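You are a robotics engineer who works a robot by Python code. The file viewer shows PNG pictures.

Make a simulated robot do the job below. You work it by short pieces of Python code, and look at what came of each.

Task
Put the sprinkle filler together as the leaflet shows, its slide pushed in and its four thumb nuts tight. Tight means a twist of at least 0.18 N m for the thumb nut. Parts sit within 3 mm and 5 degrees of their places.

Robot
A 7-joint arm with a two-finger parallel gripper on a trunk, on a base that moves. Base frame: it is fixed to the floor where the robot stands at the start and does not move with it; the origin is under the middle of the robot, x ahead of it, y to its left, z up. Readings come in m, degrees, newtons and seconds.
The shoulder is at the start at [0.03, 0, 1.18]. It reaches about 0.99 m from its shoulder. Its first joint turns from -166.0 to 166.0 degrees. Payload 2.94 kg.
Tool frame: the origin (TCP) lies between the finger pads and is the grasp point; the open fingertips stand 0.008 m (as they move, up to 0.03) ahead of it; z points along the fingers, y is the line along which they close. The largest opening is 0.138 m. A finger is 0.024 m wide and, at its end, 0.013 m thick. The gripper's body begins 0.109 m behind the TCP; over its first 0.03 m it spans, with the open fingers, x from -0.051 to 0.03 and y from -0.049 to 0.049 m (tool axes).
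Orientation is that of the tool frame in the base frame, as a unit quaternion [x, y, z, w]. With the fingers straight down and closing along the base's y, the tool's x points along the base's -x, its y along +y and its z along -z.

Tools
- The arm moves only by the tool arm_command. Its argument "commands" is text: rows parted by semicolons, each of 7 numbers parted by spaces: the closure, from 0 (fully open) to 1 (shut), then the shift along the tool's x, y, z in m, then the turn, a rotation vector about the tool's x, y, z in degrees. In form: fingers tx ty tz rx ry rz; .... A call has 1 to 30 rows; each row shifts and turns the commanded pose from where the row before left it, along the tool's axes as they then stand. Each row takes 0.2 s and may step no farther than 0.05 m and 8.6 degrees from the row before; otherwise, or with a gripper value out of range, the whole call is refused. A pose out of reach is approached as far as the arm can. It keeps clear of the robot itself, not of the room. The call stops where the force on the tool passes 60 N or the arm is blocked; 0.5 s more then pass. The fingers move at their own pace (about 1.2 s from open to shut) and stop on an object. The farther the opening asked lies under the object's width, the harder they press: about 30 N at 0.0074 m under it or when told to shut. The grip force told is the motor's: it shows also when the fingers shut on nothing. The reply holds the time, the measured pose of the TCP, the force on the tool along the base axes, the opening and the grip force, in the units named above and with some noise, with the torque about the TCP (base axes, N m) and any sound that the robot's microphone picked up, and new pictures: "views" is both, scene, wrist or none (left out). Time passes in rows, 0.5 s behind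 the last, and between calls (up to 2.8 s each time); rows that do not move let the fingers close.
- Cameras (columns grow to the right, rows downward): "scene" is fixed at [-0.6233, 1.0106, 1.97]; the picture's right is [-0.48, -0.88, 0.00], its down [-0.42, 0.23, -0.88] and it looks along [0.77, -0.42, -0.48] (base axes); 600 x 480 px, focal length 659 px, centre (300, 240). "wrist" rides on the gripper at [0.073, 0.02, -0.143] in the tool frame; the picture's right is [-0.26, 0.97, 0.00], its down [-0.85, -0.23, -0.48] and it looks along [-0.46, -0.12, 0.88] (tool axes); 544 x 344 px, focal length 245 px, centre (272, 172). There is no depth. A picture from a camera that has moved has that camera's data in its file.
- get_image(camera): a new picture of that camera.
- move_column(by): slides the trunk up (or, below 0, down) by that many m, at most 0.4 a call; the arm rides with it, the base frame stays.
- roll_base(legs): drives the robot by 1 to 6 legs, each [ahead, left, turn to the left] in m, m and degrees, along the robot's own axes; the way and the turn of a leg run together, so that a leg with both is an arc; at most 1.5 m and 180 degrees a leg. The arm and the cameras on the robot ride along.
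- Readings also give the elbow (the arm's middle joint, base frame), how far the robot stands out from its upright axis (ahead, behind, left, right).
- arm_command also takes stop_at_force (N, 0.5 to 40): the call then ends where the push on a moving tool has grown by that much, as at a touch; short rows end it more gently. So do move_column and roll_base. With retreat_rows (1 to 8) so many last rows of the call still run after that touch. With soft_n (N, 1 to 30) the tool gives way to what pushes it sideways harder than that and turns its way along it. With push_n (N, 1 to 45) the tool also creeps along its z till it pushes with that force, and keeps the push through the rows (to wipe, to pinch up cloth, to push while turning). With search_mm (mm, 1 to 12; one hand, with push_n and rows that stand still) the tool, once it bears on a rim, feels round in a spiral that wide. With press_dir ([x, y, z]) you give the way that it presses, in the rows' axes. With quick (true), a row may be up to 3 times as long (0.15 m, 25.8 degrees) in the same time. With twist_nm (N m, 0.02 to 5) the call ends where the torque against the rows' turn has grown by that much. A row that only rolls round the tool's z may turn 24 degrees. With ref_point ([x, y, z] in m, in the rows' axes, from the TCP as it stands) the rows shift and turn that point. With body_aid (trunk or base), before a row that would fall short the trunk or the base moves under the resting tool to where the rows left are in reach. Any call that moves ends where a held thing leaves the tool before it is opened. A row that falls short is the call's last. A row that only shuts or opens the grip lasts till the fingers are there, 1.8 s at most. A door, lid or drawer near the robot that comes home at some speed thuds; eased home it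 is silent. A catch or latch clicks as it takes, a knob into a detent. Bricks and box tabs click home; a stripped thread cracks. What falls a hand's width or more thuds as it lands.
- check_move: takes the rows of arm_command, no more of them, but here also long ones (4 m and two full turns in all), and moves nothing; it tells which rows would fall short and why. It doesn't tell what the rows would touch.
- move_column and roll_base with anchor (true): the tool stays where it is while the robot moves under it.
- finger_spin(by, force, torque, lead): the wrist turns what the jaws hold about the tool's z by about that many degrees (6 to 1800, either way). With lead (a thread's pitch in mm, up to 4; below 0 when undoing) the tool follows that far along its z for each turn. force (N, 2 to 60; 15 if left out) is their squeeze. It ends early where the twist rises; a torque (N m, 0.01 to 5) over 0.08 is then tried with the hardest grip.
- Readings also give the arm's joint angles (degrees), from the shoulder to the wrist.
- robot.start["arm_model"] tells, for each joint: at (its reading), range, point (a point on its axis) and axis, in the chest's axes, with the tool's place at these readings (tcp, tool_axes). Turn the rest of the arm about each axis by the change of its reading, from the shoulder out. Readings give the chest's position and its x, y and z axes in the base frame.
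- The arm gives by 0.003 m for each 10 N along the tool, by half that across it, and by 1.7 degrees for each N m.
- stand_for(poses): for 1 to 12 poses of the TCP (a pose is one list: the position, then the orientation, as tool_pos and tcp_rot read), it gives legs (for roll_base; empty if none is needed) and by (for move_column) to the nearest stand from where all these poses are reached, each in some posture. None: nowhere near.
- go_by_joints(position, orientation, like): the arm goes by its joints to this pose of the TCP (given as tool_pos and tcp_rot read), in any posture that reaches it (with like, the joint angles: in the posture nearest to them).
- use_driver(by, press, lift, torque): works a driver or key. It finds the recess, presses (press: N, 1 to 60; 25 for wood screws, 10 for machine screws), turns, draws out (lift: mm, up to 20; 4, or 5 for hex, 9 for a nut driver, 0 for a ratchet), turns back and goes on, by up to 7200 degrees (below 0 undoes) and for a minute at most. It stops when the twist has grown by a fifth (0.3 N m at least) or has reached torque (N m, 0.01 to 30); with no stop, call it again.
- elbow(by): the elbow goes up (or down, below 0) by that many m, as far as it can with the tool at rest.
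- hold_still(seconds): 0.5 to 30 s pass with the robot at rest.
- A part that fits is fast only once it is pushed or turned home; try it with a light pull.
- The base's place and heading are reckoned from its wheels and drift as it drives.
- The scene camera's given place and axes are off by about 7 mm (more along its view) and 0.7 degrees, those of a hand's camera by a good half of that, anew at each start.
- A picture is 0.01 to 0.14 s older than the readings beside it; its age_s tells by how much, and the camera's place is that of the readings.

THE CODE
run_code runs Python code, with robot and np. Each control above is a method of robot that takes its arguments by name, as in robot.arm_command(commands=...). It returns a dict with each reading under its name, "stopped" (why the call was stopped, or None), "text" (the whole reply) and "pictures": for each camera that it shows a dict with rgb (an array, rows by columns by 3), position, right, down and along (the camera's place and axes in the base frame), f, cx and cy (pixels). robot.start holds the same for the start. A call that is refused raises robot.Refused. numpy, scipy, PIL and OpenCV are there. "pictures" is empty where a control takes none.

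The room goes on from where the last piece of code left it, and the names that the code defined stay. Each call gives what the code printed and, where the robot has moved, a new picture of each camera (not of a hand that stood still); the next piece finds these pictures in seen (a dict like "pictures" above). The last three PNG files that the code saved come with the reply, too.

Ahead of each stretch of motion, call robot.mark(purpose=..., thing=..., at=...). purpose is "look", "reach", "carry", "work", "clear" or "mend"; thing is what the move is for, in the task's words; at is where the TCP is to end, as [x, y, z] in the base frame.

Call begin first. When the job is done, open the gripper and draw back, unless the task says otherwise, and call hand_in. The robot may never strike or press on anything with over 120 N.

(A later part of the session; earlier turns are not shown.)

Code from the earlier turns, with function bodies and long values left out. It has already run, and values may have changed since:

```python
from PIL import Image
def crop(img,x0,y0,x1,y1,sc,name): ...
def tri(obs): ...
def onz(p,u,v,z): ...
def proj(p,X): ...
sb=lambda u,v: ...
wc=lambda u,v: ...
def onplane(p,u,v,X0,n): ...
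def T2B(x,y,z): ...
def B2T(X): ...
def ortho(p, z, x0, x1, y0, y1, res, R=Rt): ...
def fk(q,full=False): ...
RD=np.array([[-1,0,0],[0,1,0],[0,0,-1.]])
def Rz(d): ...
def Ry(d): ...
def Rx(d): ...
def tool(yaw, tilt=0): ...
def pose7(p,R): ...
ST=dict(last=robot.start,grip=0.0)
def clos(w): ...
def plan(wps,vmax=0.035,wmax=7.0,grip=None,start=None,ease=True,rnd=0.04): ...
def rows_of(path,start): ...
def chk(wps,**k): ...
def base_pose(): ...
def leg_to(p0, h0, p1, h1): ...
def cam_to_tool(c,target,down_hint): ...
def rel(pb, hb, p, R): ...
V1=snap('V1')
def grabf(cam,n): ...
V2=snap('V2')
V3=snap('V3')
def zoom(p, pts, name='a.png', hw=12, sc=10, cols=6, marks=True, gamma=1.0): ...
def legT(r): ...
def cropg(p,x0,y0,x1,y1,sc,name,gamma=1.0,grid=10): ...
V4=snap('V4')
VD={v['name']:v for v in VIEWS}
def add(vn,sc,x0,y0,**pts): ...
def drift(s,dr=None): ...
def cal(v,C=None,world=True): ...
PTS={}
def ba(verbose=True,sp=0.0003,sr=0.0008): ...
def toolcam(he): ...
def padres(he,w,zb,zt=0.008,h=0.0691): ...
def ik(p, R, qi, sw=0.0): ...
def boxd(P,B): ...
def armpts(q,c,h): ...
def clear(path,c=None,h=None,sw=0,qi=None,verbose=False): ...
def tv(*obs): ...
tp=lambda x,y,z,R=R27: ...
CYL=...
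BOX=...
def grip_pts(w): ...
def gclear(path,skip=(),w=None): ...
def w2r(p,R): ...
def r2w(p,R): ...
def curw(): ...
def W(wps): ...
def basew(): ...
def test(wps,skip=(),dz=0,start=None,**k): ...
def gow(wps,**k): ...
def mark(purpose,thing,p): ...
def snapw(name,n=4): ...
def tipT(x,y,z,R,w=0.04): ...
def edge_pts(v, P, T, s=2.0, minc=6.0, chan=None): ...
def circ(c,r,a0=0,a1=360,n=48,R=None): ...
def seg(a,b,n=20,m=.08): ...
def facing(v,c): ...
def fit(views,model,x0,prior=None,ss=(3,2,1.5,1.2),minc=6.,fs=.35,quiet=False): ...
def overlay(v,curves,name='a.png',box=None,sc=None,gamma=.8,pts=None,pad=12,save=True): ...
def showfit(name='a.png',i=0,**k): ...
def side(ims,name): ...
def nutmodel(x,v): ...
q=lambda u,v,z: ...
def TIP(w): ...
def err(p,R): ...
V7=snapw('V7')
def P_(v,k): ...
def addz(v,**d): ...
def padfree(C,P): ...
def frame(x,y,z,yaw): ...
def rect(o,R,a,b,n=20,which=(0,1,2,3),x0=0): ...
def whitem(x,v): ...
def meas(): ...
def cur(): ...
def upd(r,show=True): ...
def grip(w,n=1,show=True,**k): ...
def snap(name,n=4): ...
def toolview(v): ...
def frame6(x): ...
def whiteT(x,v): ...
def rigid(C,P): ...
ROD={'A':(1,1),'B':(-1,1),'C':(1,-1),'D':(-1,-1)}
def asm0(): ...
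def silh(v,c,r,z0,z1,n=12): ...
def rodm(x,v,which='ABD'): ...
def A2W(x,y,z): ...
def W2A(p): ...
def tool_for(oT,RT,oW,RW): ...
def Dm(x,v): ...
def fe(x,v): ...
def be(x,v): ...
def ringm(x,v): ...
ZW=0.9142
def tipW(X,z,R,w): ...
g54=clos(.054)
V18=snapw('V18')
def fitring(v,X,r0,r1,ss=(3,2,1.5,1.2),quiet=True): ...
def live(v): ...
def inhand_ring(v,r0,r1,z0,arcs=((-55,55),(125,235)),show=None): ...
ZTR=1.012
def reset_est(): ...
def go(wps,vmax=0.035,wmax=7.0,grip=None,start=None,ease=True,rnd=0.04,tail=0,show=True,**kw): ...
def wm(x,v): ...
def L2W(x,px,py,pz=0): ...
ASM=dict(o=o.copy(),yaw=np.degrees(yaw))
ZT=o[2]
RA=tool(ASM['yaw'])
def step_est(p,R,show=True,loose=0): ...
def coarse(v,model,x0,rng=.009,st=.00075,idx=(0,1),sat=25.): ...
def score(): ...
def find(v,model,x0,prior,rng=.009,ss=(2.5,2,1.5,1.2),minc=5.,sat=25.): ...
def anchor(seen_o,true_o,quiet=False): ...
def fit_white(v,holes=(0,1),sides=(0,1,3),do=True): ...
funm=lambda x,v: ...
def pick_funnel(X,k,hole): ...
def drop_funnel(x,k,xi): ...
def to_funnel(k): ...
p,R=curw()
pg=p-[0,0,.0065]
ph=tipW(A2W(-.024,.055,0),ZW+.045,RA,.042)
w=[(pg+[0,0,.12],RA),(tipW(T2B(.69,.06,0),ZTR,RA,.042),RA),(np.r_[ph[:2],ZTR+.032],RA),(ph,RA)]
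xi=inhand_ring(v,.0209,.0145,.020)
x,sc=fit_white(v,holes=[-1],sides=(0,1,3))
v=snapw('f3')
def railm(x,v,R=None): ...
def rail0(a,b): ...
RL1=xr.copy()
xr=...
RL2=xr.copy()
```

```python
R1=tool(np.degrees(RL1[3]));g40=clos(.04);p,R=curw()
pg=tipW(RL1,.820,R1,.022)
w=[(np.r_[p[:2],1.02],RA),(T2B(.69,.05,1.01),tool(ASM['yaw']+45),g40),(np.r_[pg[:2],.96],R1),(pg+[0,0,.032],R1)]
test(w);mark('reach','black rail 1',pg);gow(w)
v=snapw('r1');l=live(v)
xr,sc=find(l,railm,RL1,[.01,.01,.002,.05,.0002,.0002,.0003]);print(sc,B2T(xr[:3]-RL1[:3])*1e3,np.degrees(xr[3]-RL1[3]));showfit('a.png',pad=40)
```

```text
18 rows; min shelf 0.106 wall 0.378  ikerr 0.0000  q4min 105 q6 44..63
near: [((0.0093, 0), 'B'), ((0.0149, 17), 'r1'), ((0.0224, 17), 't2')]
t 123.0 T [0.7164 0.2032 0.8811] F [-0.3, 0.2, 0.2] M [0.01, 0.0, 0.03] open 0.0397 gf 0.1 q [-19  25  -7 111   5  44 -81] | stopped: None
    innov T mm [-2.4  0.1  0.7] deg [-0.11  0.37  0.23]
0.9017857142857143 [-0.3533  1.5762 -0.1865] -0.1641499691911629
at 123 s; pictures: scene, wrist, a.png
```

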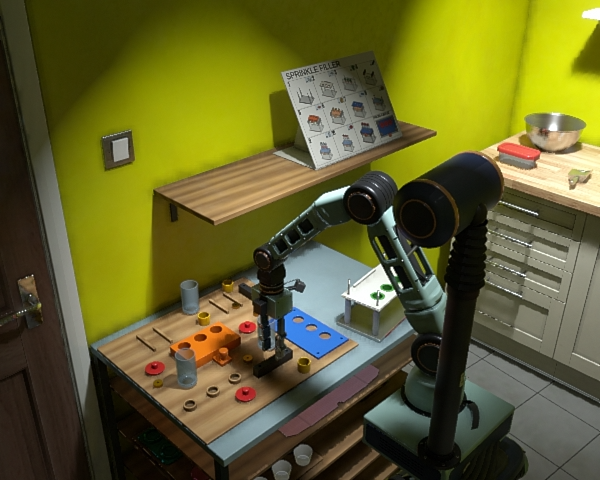

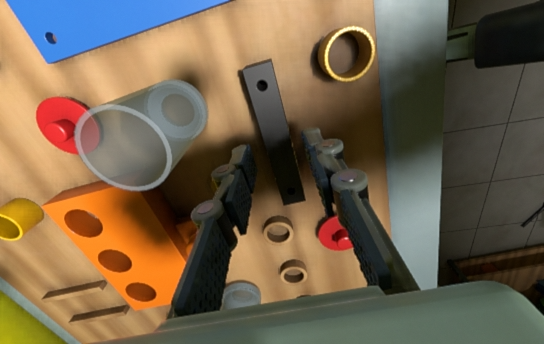

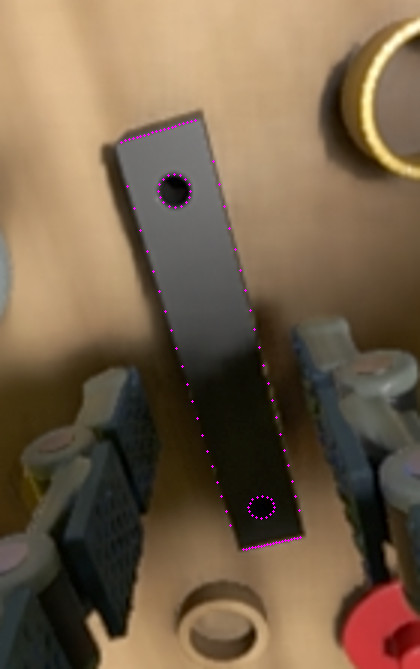

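```python
R1=tool(np.degrees(xr[3]));p,R=curw();pg=tipW(xr,xr[2]-.019,R1,.022)
gow([(np.r_[pg[:2],p[2]-.01],R1),(pg,R1)],vmax=.018,rnd=.004);grip(.013,2)
assert abs(ST['last']['opening']-.022)<.003
del BOX['r1']
def railT(x,v):
    o,R=frame6(x);R=R@RD;return rect(o,R,.1246,.022,20)+[circ(o+R@[s*.048,0,0],.0036,n=20,R=R) for s in(-1,1)]
ph=tipW(A2W(0,-.097,0),ZT+.012+.008,RA,.022)
w=[(pg+[0,0,.12],R1),(T2B(.69,.05,1.035),tool(ASM['yaw']+45)),(A2W(0,.02,1.035),RA),(np.r_[ph[:2],1.035],RA),(ph,RA)]
test(w);mark('carry','black rail 1',tipW(A2W(0,-.097,0),ZW+.008,RA,.022));gow(w,tail=1)
v=snapw('h_r1',6)
xi,sc=find(toolview(v),railT,[0,0,.0105,0,0,0],[.005,.002,.003,.01,.03,.01],rng=.003);print('in hand',sc,xi[:3]*1e3,np.degrees(xi[3:]));im1=showfit(save=False,pad=20)
x,sc=fit_white(v,holes=[0,1],sides=(0,1,3));showfit('a.png',box=(0,0,544,344),sc=3);Image.fromarray(im1).save('b.png')
```

```text
t 124.2 T [0.7174 0.2049 0.8499] F [-0.5, -0.1, 0.7] M [-0.01, -0.01, 0.01] open 0.0397 gf 0.1 q [-19  28  -7 112   5  40 -81] | stopped: None
    innov T mm [-1.   0.5  0.9] deg [-0.09  0.37  0.36]
t 125.1 T [0.7173 0.2049 0.85  ] F [-0.04, -0.07, -0.25] M [-0.03, -0.05, 0.03] open 0.0222 gf 25.6 q [-19  28  -7 113   5  39 -80] | stopped: None
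21 rows; min shelf 0.105 wall 0.378  ikerr 0.0000  q4min 73 q6 41..75
near: [((0.0216, 0), 'board')]
t 129.7 T [ 0.6952 -0.2848  1.0126] F [0.4, -0.5, -1.3] M [-0.01, 0.03, 0.0] open 0.0222 gf 25.4 q [ 23  36 -32  75  19  75 -64] | stopped: None
    innov T mm [-0.9  1.5 -0.2] deg [ 0.19 -0.11 -0.09]
in hand 0.7083333333333334 [2.5204 0.4326 7.5976] [-0.2259  1.8699  0.1453]
white fit score 0.71 [-0.0003 -0.0001  0.9146] yaw 0.04
at 130 s; pictures: scene, wrist, a.png, b.png
```

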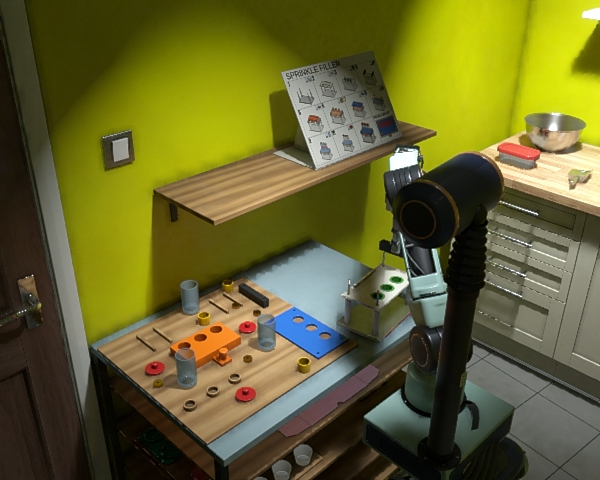

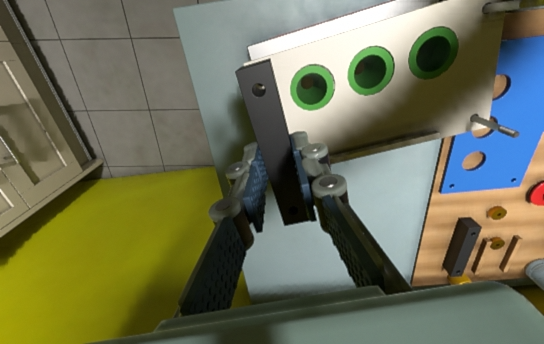

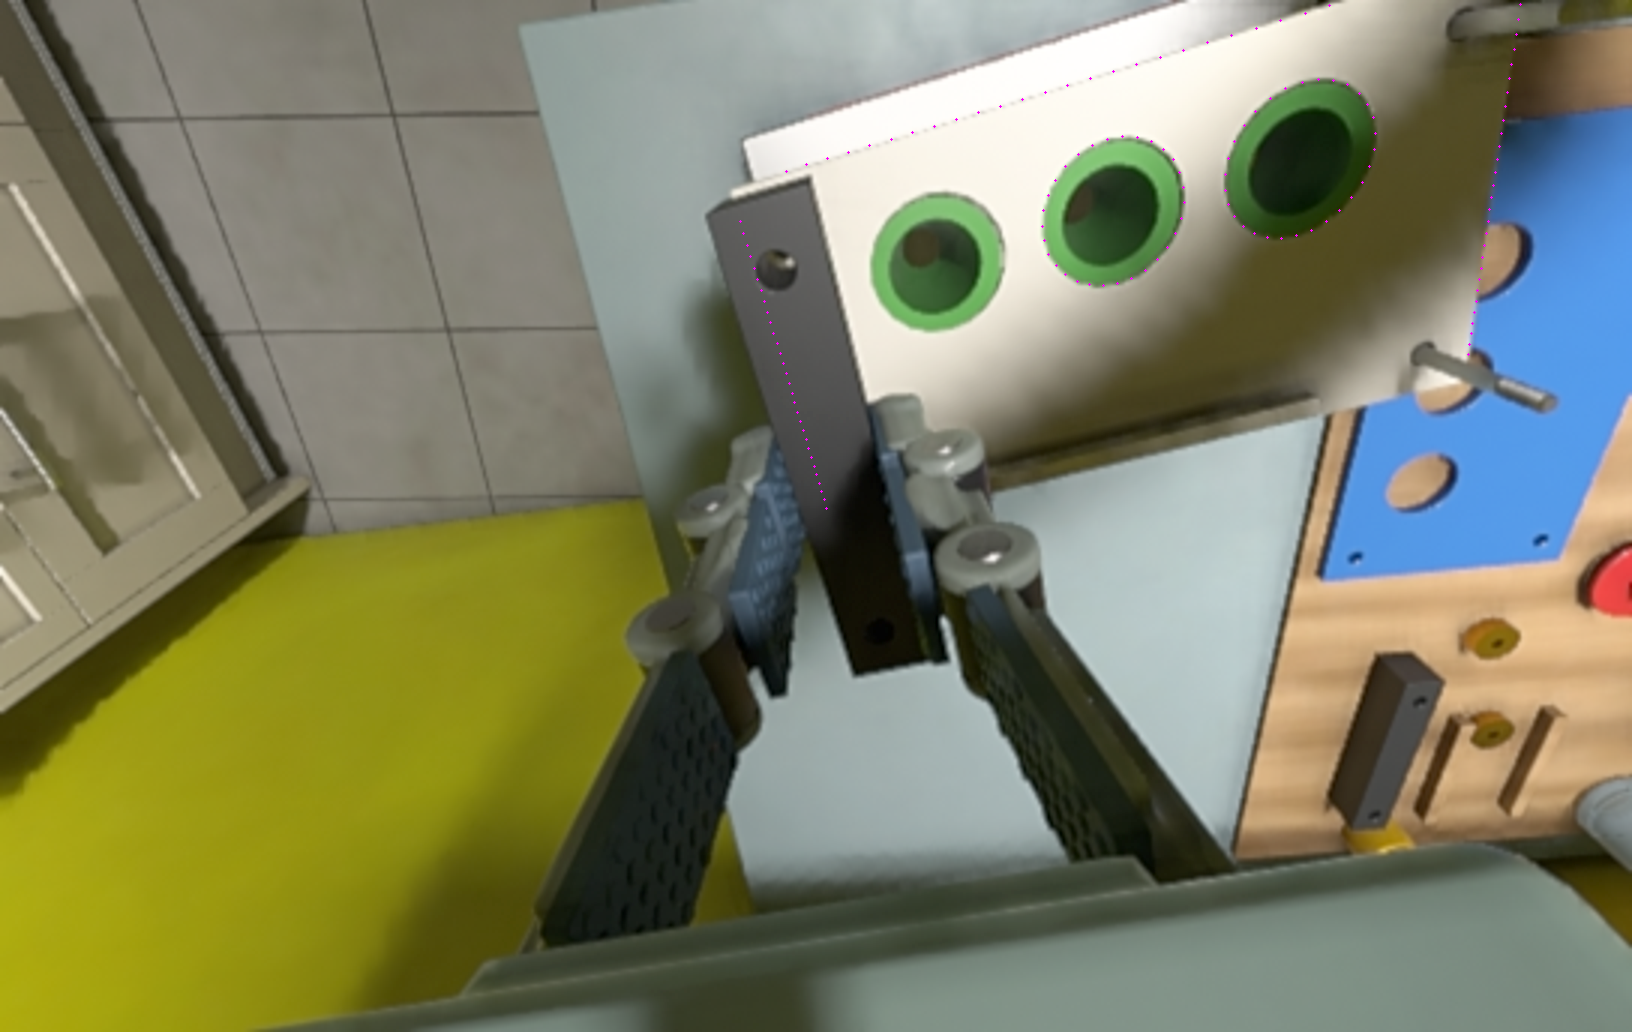

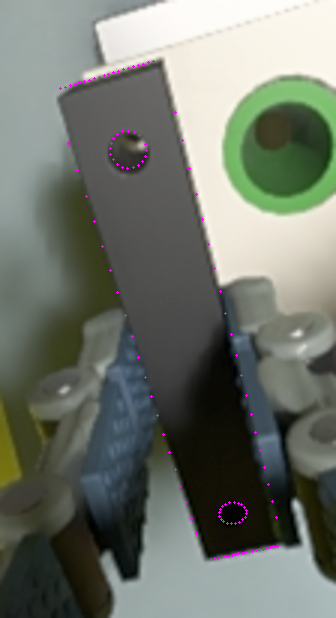

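```python
def railT(x,v,Rb=RD):
    o,R=frame6(x);R=R@Rb;P=lambda a,b,c=0:o+R@np.array([a,b,c])
    return [circ(P(s*.048,0),.0037,n=32,R=R) for s in(-1,1)]+[seg(P(.0623,-.011),P(.0623,.011),14),seg(P(-.0623,-.011,-.027),P(-.0623,.011,-.027),10),
       seg(P(-.06,-.011),P(-.02,-.011),14),seg(P(.035,-.011),P(.06,-.011),8)]
vg=dict(v);vg['rgb']=(255*(v['rgb']/255.)**.6).astype(np.uint8)
xi=fit([toolview(vg)],railT,[0,0,.0105,0,0,0],prior=[.005,.001,.003,.003,.01,.005],ss=(2.5,2,1.5,1.2),minc=3);print('in hand',score(),xi[:3]*1e3,np.degrees(xi[3:]));im1=showfit(save=False,pad=12,sc=6,gamma=1)
l=live(v)
def rodsAB(x,v,which='A'):
    o,R=frame(*x[:4]);out=[]
    for k in which:
        sx,sy=ROD[k];c=o+R@[sx*.048,sy*.097,ZT-ZW];f=facing(v,c);out+=silh(v,c,.0029,c[2]-.045,c[2]-.001,16)+[circ(c,.0029,f+100,f+260,8)]
    return out
xa=fit([l],lambda y,v:rodsAB([y[0],y[1],x[2],x[3]],v),x[:2],ss=(2,1.5,1.2));print('rod A vs plate hole',(W2A(np.r_[xa,0])-W2A(np.r_[x[:2],0]))*1e3);im2=showfit(save=False,pad=12,sc=8)
im3=overlay(l,[circ(L2W(x,-.048,-.097,ZT-ZW),.003,n=24),circ(L2W(x,-.048,-.097,0),.003,n=12)],box=(245,75,275,105),sc=14,save=False)
side([im1,im2,im3],'a.png')
```

```text
fit n=97/110 med 0.15 px in hand 0.7272727272727273 [ 0.3527  0.0536 12.0845] [-0.0071  0.401  -0.047 ]
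fit n=37/40 med 0.19 px rod A vs plate hole [-0.2049 -0.5428  0.    ]
at 130 s; pictures: a.png
```

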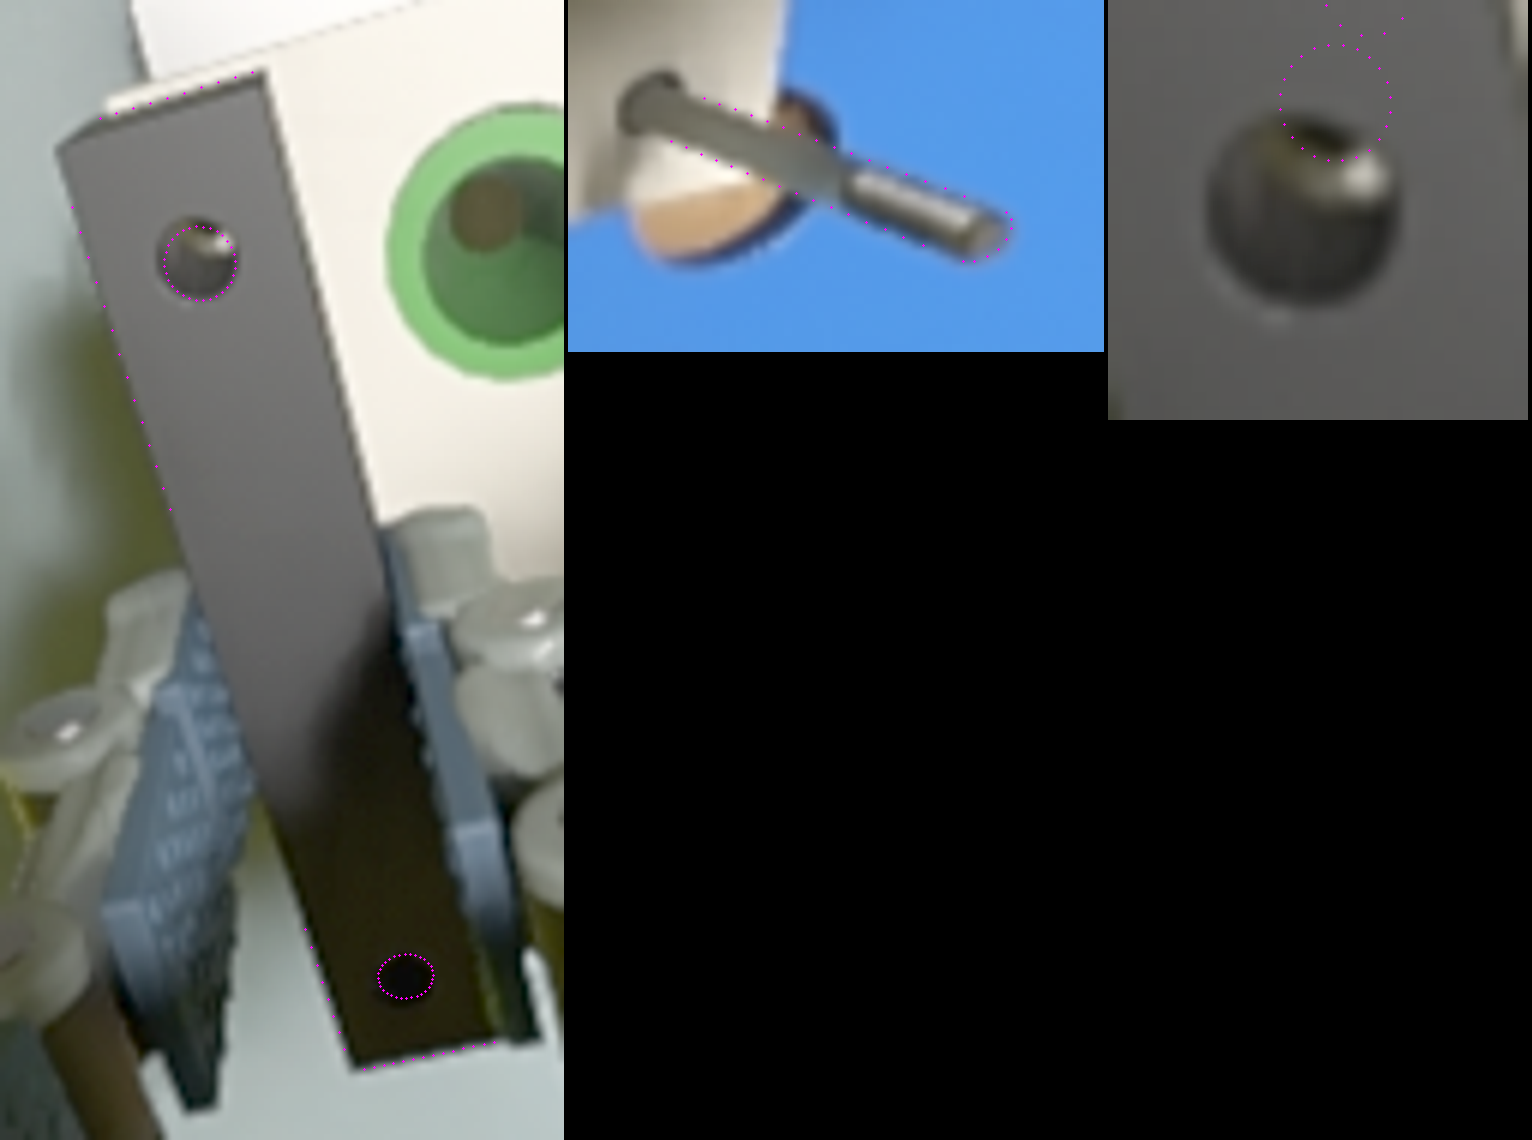

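```python
def railT(x,v,Rb=RD):
    o,R=frame6(x);R=R@Rb;P=lambda a,b,c=0:o+R@np.array([a,b,c])
    return [circ(P(s*.048,0),x[6],n=32,R=R) for s in(-1,1)]+[seg(P(.0623,-.011),P(.0623,.011),14),seg(P(-.0623,-.011,-.027),P(-.0623,.011,-.027),10),
       seg(P(-.06,-.011),P(-.02,-.011),14),seg(P(.035,-.011),P(.06,-.011),8)]
xi=fit([toolview(vg)],railT,[0,0,.0105,0,0,0,.0043],prior=[.005,.001,.003,.003,.004,.005,.001],ss=(2.5,2,1.5,1.2),minc=3);print('in hand',score(),xi[:3]*1e3,np.degrees(xi[3:6]),xi[6]);im1=showfit(save=False,pad=12,sc=6,gamma=1)
ims=[im1]
for nm,holes,rods in (('h_g3',[-1],'BCD'),('h_g2',[1],'ABD'),('V20',[0,1],'ABCD'),('V21',[1],'ACD')):
    vv=VD[nm];xw,s_=fit_white(vv,holes=holes);ll=live(vv)
    xa=fit([ll],lambda y,v:rodsAB(y,v,rods),xw,prior=[.002,.002,.0005,.01],ss=(2,1.5,1.2));print(nm,'rods - plate',(W2A(xa[:3])-W2A(xw[:3]))*1e3,np.degrees(xa[3]-xw[3]))
Image.fromarray(im1).save('a.png')
```

```text
fit n=107/110 med 0.20 px in hand 0.7 [ 0.669  -0.0168 12.4661] [-0.0211 -0.3815 -0.2938] 0.0041072802580458005
white fit score 0.88 [0.0001 0.0007 0.9137] yaw 0.14
fit n=100/120 med 0.15 px h_g3 rods - plate [-0.1245 -0.3557 -0.6773] 0.12406554817639229
white fit score 0.82 [0.0008 0.0004 0.9154] yaw 0.32
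fit n=106/120 med 0.15 px h_g2 rods - plate [ 0.6532 -0.3172 -0.3176] -0.19573821082362255
white fit score 0.77 [-0.0011  0.0027  0.9161] yaw 0.38
fit n=146/160 med 0.18 px V20 rods - plate [ 0.7268 -0.2129 -0.1929] -0.28824176549408326
white fit score 0.73 [-0.0013  0.0017  0.9154] yaw 0.36
fit n=112/120 med 0.13 px V21 rods - plate [ 0.6651 -0.2094 -0.2976] -0.3047134726511382
at 130 s; pictures: a.png
```

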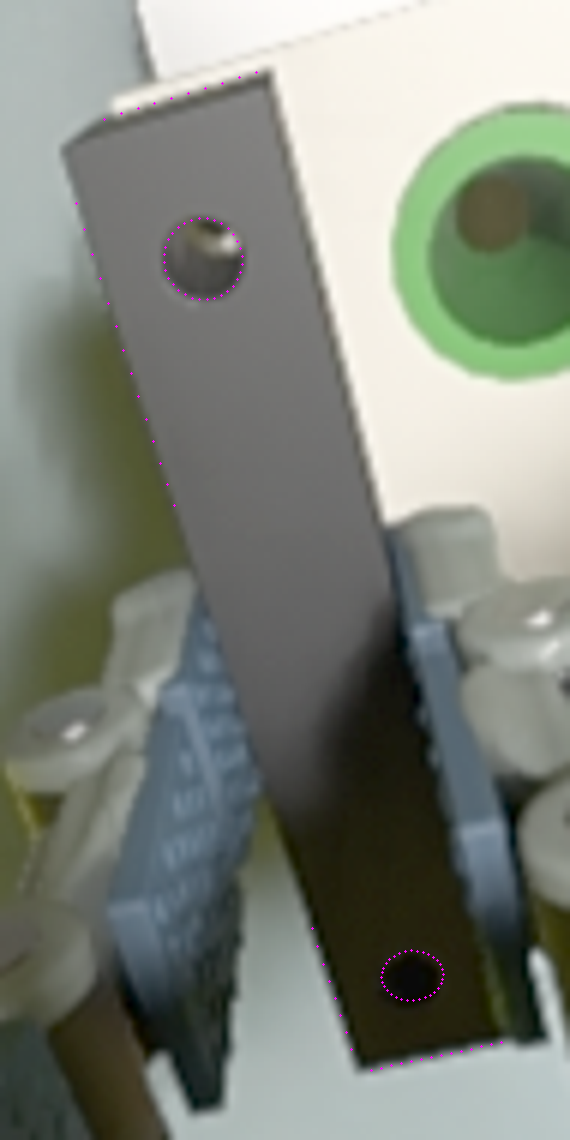

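```python
def seat_rail(x,side_,oT,Rg,zrel=None):
    # oT: the rail's top centre in the tool frame
    Xs=L2W(x,.0003,side_*.097-.0003,.027);p,R=curw();pt=Xs-Rg@oT
    r=gow([(np.r_[pt[:2],p[2]-.004],Rg),(pt-[0,0,.002],Rg)],vmax=.005,ease=False,rnd=.001,stop_at_force=4)
    p,R=curw();print('over seat mm',(p-pt)*1e3);return p,pt
p,pt=seat_rail(x,-1,np.array([.0006,0,.0123]),RA)
v=snapw('r1s');crop(v['rgb'],0,0,544,344,3,'a.png')
```

```text
t 133.0 T [ 0.6957 -0.2867  0.9549] F [0.1, 0.2, -0.1] M [-0.06, 0.06, 0.09] open 0.0222 gf 26.0 q [ 23  39 -33  80  22  68 -66] | stopped: stopped in row 13: the force on the tool changed by as much as was asked; the commanded pose now lies on the row's line, as far along as the tool got
    innov T mm [-0.6 -0.1  0. ] deg [0.11 0.04 0.04]
over seat mm [-0.1039 -0.0462  1.677 ]
at 133 s; pictures: scene, wrist, a.png
```

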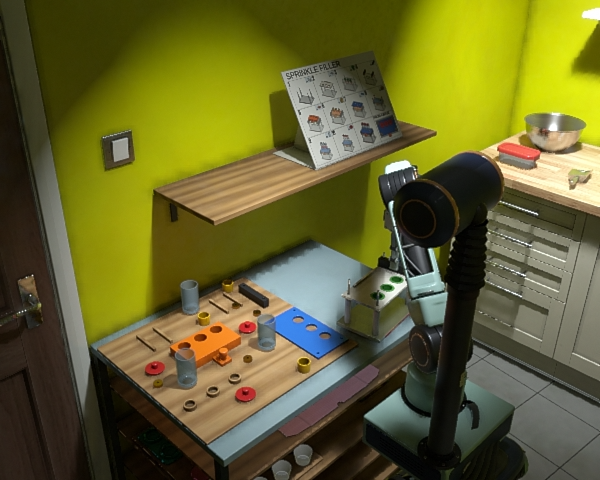

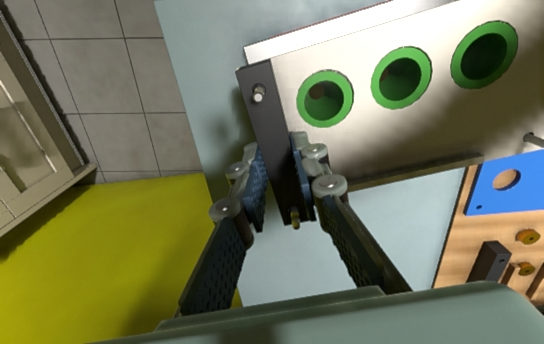

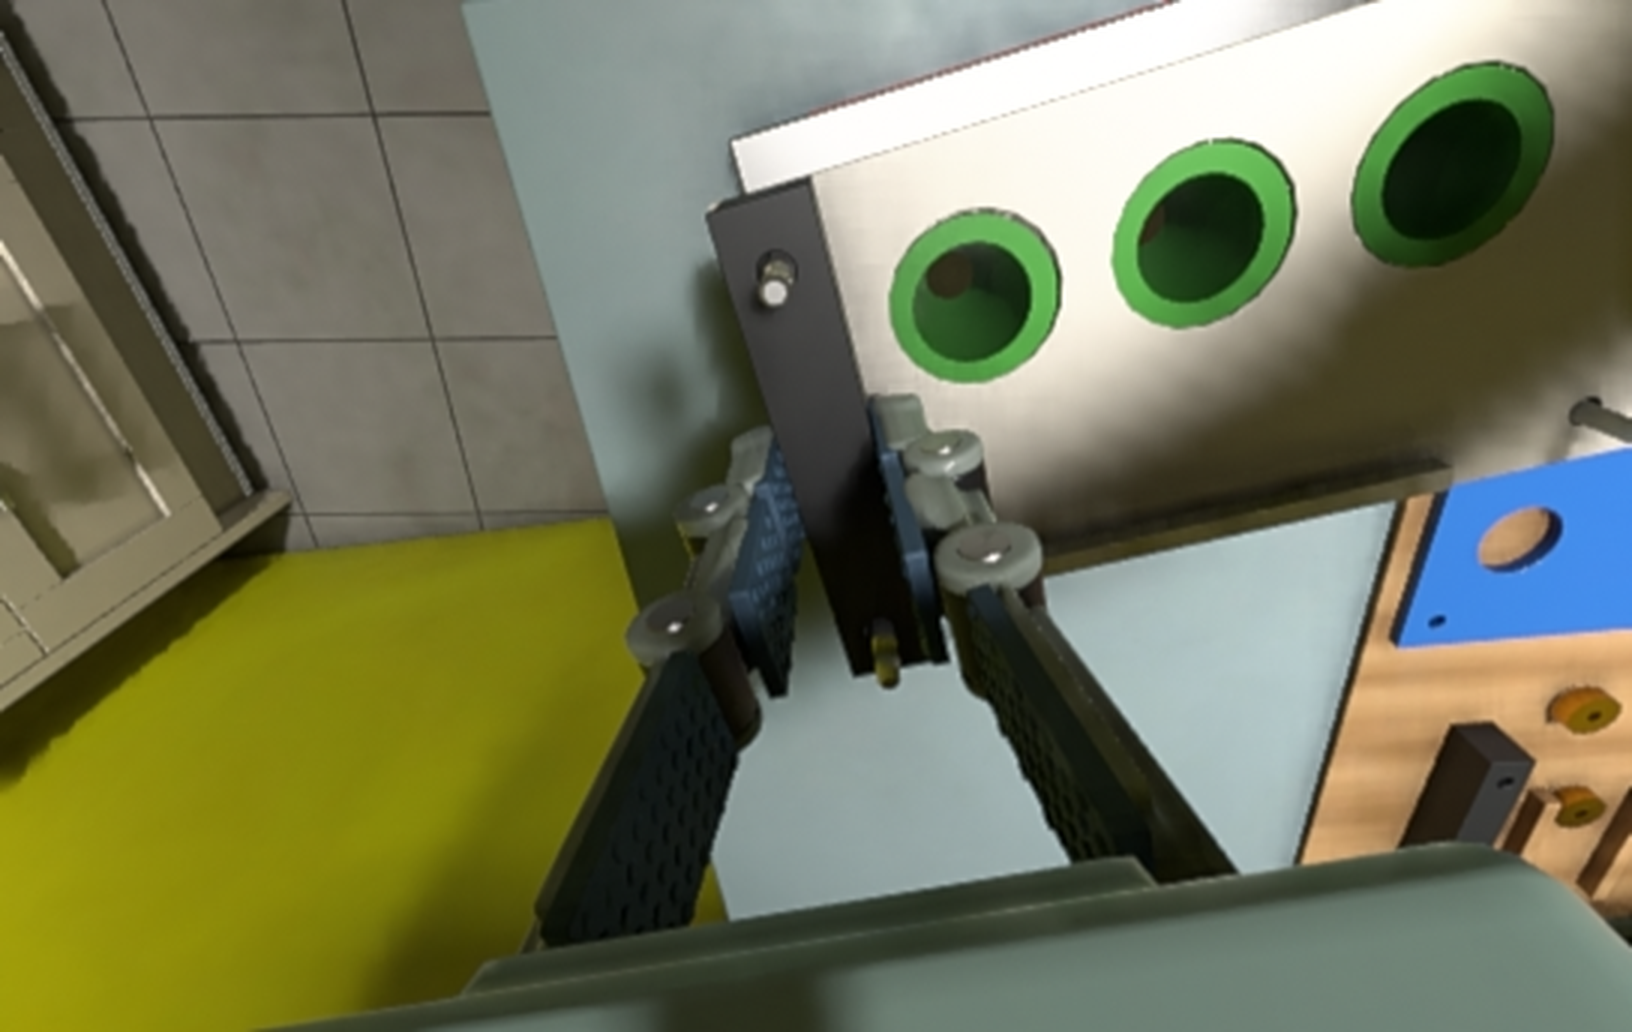

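```python
p,R=curw();R2=tool(np.degrees(RL2[3]),30)
e2=Rz(np.degrees(RL2[3]))[:,0]
pg=tipW(RL2[:3]+e2*.005,.8235,R2,.022)
BOX['r2']=(.935,1.06,.012,.038,.839)
w=[(np.r_[p[:2],1.02],RA,g40),(T2B(.80,-.10,1.0),tool(ASM['yaw']-5,15)),(pg+[0,0,.075]-e2*.04,R2),(pg+[0,0,.03],R2)]
test(w,grip=g40)
mark('clear','black rail 1',np.r_[p[:2],1.02]);grip(.04)
mark('reach','black rail 2',pg);gow(w)
v=snapw('r2',6);l=live(v)
def railm(x,v):
    o,R=frame(*x[:4]);return rect(o,R,.1246,.022,20)+[circ(o+R@[s*.048,0,0],.004,n=16) for s in(-1,1)]
xr,sc=find(l,railm,RL2[:4],[.01,.01,.001,.05]);print(sc,B2T(xr[:3]-RL2[:3])*1e3,np.degrees(xr[3]-RL2[3]));showfit('a.png',pad=40,gamma=.6)
```

```text
18 rows; min shelf 0.030 wall 0.168  ikerr 0.0000  q4min 76 q6 23..72
near: [((0.0111, 17), 'r2'), ((0.0245, 3), 'C')]
t 133.8 T [ 0.6957 -0.2867  0.9549] F [0.14, 0.02, -0.13] M [0.0, -0.01, 0.02] open 0.0398 gf 0.1 q [ 23  39 -33  80  22  68 -66] | stopped: None
t 137.9 T [0.9942 0.0311 0.8799] F [0.6, -0.6, -0.7] M [0.02, -0.02, 0.0] open 0.0398 gf 0.1 q [ -6  47 -20  81  37  27 -32] | stopped: None
    innov T mm [2.6 2.5 0.9] deg [-0.01  0.12 -0.17]
0.9285714285714286 [-2.1301 -1.5195 -0.5109] 0.30657253936041834
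at 138 s; pictures: scene, wrist, a.png
```

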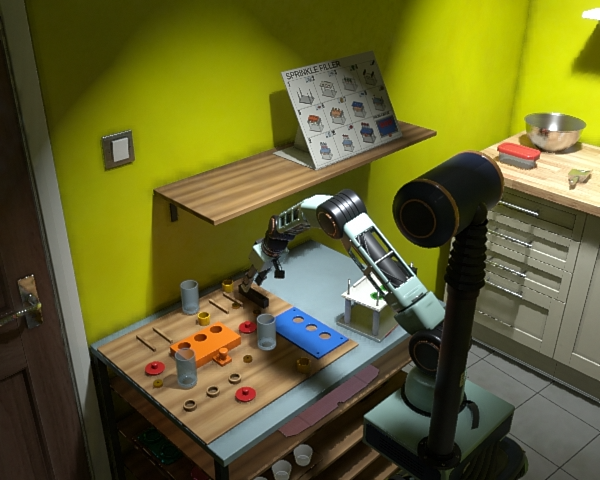

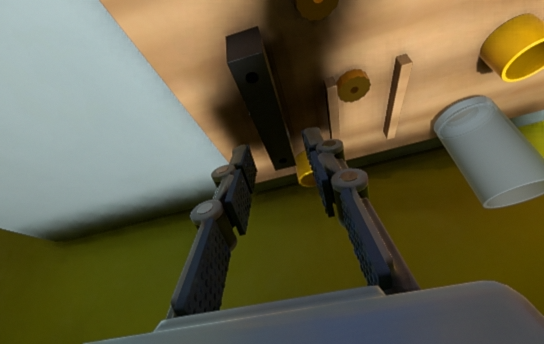

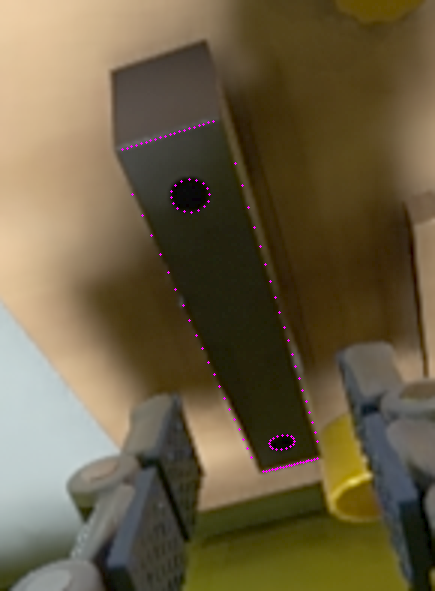

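```python
R2=tool(np.degrees(xr[3]),30);e2=Rz(np.degrees(xr[3]))[:,0];p,R=curw()
pg=tipW(xr[:3]+e2*.005,xr[2]-.015,R2,.022)
oT2=R2.T@(xr[:3]-pg);RB2=R2.T@Rz(np.degrees(xr[3]));print(oT2)
RA30=tool(ASM['yaw'],30)
ph=A2W(0,.097,ZT+.012+.027)-RA30@oT2
del BOX['r2']
w=[(pg+[0,0,.04]-e2*.005,R2),(pg+[0,0,.12]-e2*.09,R2),(ph+[0,0,.025]+Rz(ASM['yaw'])@[.05,.02,0],RA30),(ph+[0,0,.02],RA30),(ph,RA30)]
test(w,start=(pg,R2),grip=clos(.022),rnd=.03);chk(W([(pg,R2)]+w))
gow([(np.r_[pg[:2],p[2]-.01],R2),(pg,R2)],vmax=.018,rnd=.004);grip(.013,2)
assert abs(ST['last']['opening']-.022)<.003
mark('carry','black rail 2',ph-[0,0,.061]);gow(w,rnd=.03,tail=1)
v=snapw('h_r2',6);crop(v['rgb'],0,0,544,344,3,'a.png')
```

```text
[-0.0032  0.      0.014 ]
16 rows; min shelf 0.031 wall 0.172  ikerr 0.0000  q4min 83 q6 21..41
near: [((0.0176, 0), 'board')]
17 rows: every row is in reach
t 139.1 T [0.9899 0.0283 0.8479] F [0.6, 0.6, 0.3] M [0.0, 0.01, -0.01] open 0.0398 gf 0.1 q [ -4  49 -18  83  41  24 -37] | stopped: None
    innov T mm [-0.   1.2 -0.3] deg [0.06 0.03 0.08]
t 140.0 T [0.99   0.0284 0.8479] F [0.16, 0.28, 0.08] M [-0.02, 0.01, 0.0] open 0.022 gf 24.3 q [ -4  49 -18  83  41  24 -37] | stopped: None
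t 143.7 T [ 0.6537 -0.0967  1.0121] F [0.1, 0.1, -0.1] M [-0.01, 0.0, 0.0] open 0.022 gf 24.2 q [ 11  -2 -32 129  36  39 -77] | stopped: None
    innov T mm [-2.2  0.  -0.8] deg [-0.02 -0.16 -0.01]
at 144 s; pictures: scene, wrist, a.png
```

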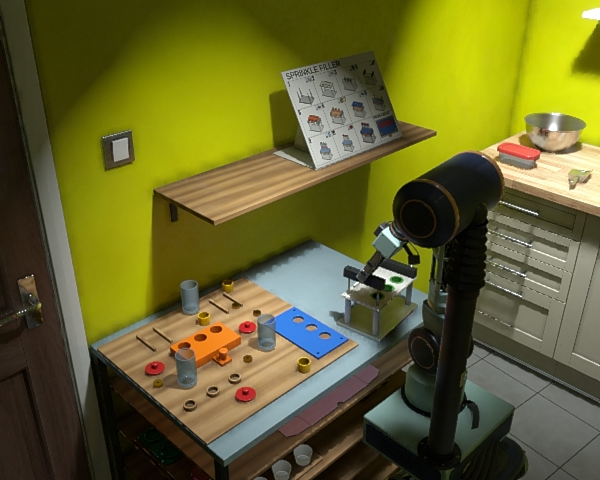

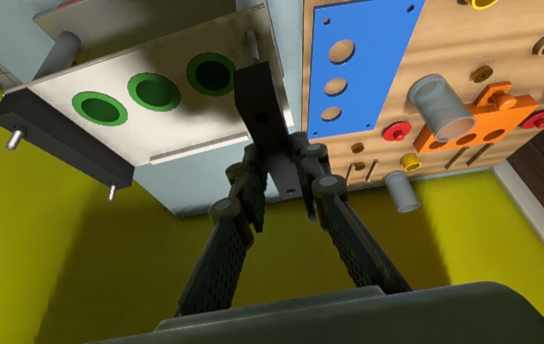

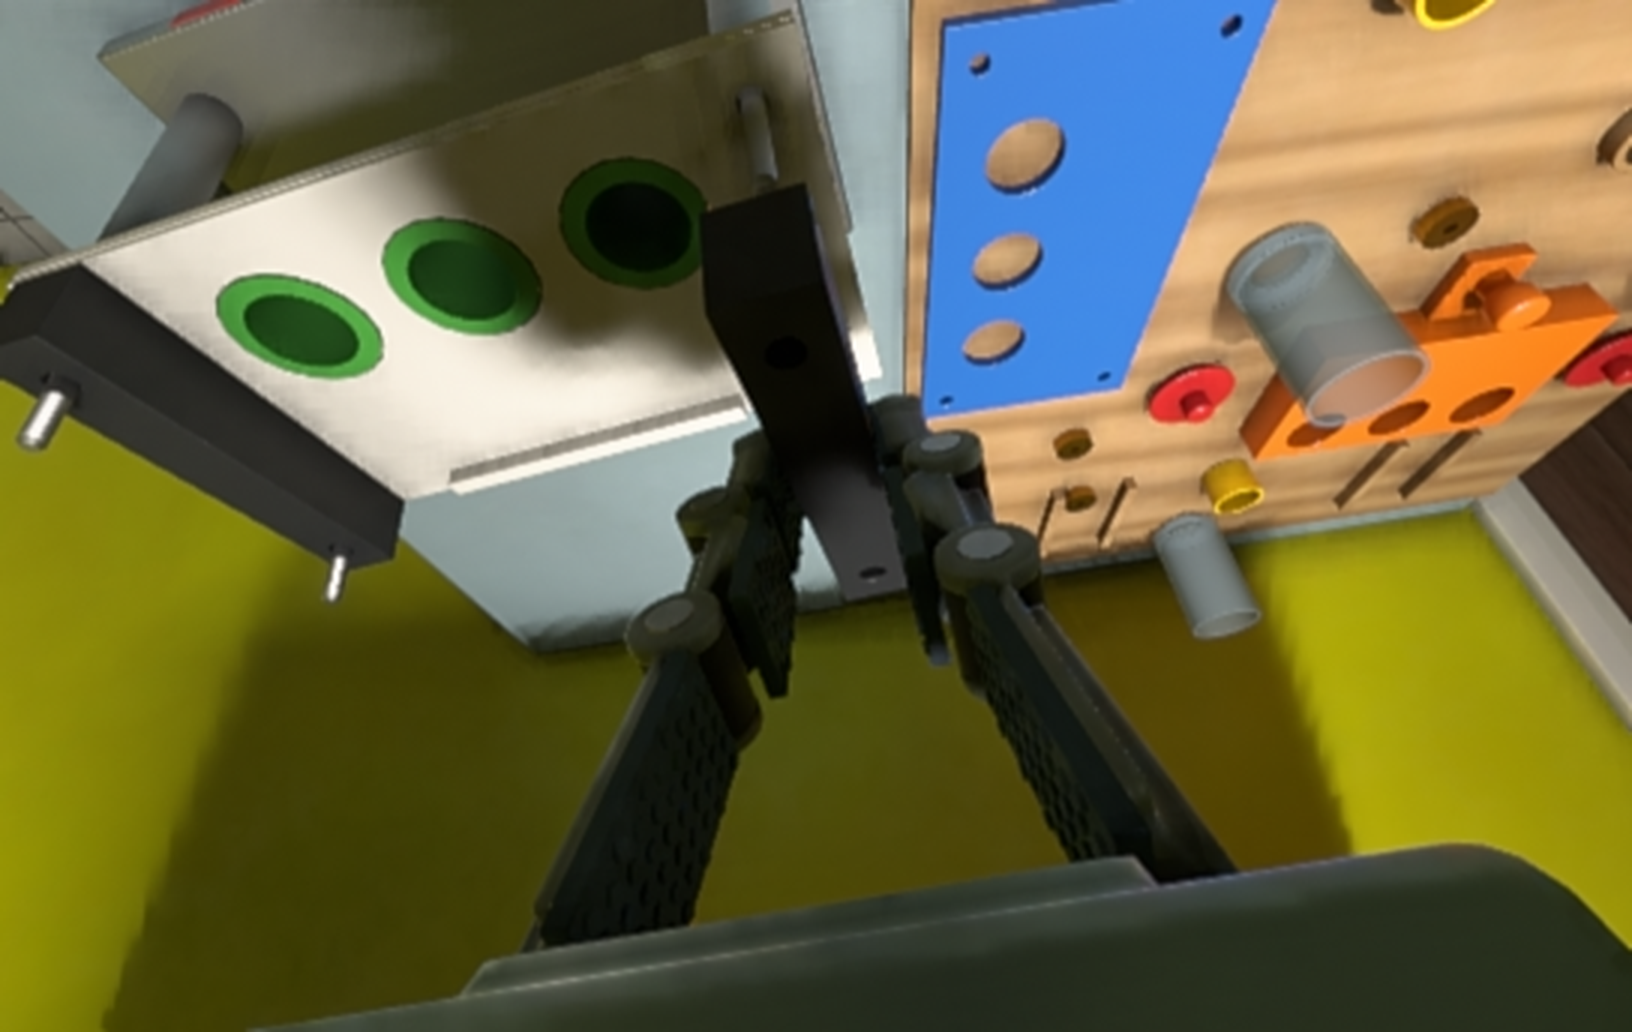

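```python
vg=dict(v);vg['rgb']=(255*(v['rgb']/255.)**.55).astype(np.uint8)
def railT2(x,v):
    o,R=frame6(x);R=R@RB2;P=lambda a,b,c=0:o+R@np.array([a,b,c])
    return [circ(P(s*.048,0),.0041,n=32,R=R) for s in(-1,1)]+[seg(P(.0623,-.011),P(.0623,.005),12),seg(P(-.0623,-.011,-.027),P(-.0623,.011,-.027),14),
       seg(P(-.06,-.011),P(-.03,-.011),14),seg(P(.02,-.011),P(.06,-.011),10),seg(P(-.0623,-.011,-.027),P(-.0623,-.011),8),seg(P(-.0623,.011,-.027),P(-.02,.011,-.027),10)]
xi=fit([toolview(vg)],railT2,[*oT2,0,0,0],prior=[.004,.0007,.003,.004,.005,.004],ss=(3,2,1.5,1.2),minc=3);print('in hand',score(),(xi[:3]-oT2)*1e3,np.degrees(xi[3:6]));im1=showfit(save=False,pad=12,sc=6,gamma=1)
l=live(vg|dict(name='h_r2'))
def m(x,v):
    o,R=frame(*x[:4]);P=lambda a,b,c=0:o+R@np.array([a,b,c])
    out=[circ(P(-.0239,k*.055),.0213,n=30) for k in(-1,0)]+[circ(P(-.0239,k*.055),.0145,n=24) for k in(-1,0,1)]+[seg(P(-.06,.112),P(.06,.112),20),seg(P(-.0623,-.08),P(-.0623,.0),14)]
    for k in 'CD':
        c=P(ROD[k][0]*.048+.0003,-.0973,ZT-ZW);f=facing(v,c);out+=silh(v,c,.0029,c[2]-.015,c[2]-.001,8)+[circ(c,.0029,f+100,f+260,8)]
    c=P(-.0477,.0967,0);out+=silh(v,c,.0029,c[2]+.004,c[2]+.028,12)+[circ(P(-.048,.097),.0039,n=12)]
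    return out
x,sc=find(l,m,[*A2W(0,0,ZW),np.radians(ASM['yaw'])],[.005,.005,.003,.01],rng=.006);print(sc,W2A(x[:3]),np.degrees(x[3])-ASM['yaw']);showfit('a.png',sc=5,gamma=1);Image.fromarray(im1).save('b.png')
```

```text
fit n=125/132 med 0.24 px in hand 0.6515151515151515 [-0.326   0.3058 -2.3859] [ 0.043   0.0643 -0.0773]
0.712 [-0.0001  0.0009  0.917 ] 0.10007870082957027
at 144 s; pictures: a.png, b.png
```

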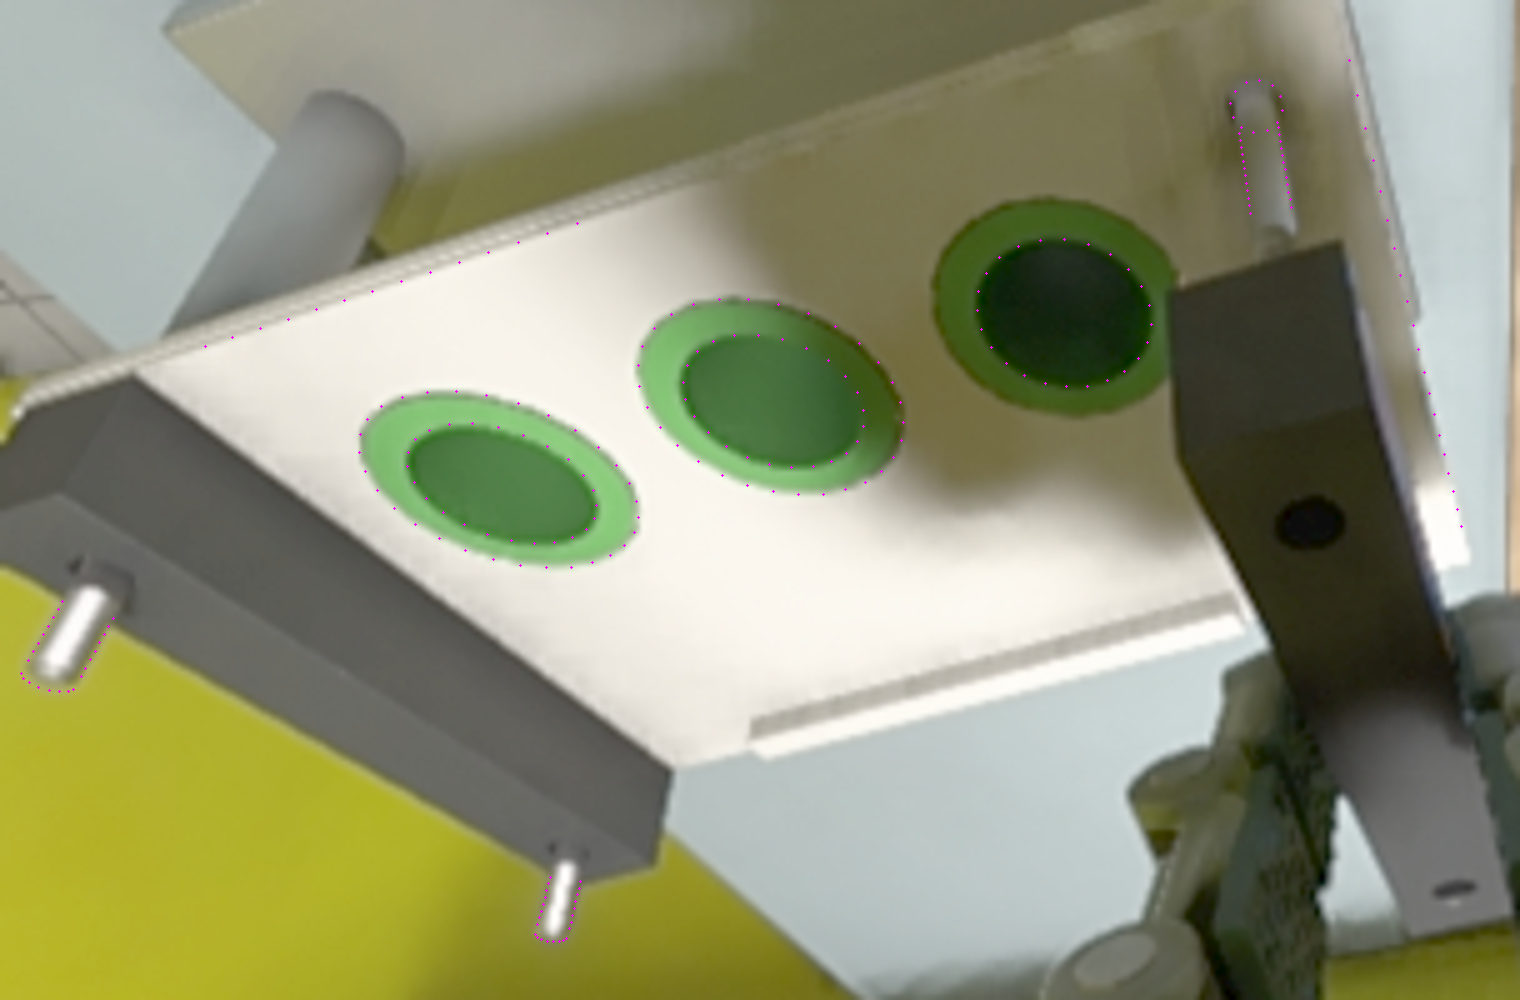

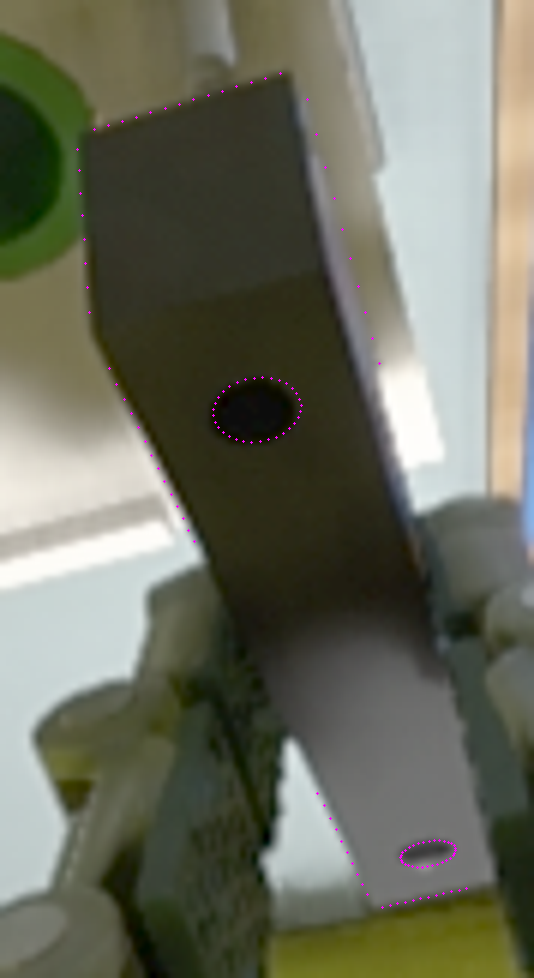

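```python
o2=xi[:3].copy();o2[1]=0.0001
p,pt=seat_rail(x,1,o2,RA30)
v=snapw('r2s');crop(v['rgb'],0,0,544,344,3,'a.png')
```

```text
t 145.0 T [ 0.6567 -0.0973  1.0023] F [-0.3, -0.1, -0.9] M [0.01, -0.06, -0.06] open 0.022 gf 24.5 q [ 11  -1 -32 130  39  38 -79] | stopped: stopped in row 4: the force on the tool changed by as much as was asked; the commanded pose now lies on the row's line, as far along as the tool got
    innov T mm [ 0.2 -1.4  0. ] deg [-0.06 -0.18 -0.09]
over seat mm [ 0.1053 -0.2439 50.7506]
at 145 s; pictures: scene, wrist, a.png
```

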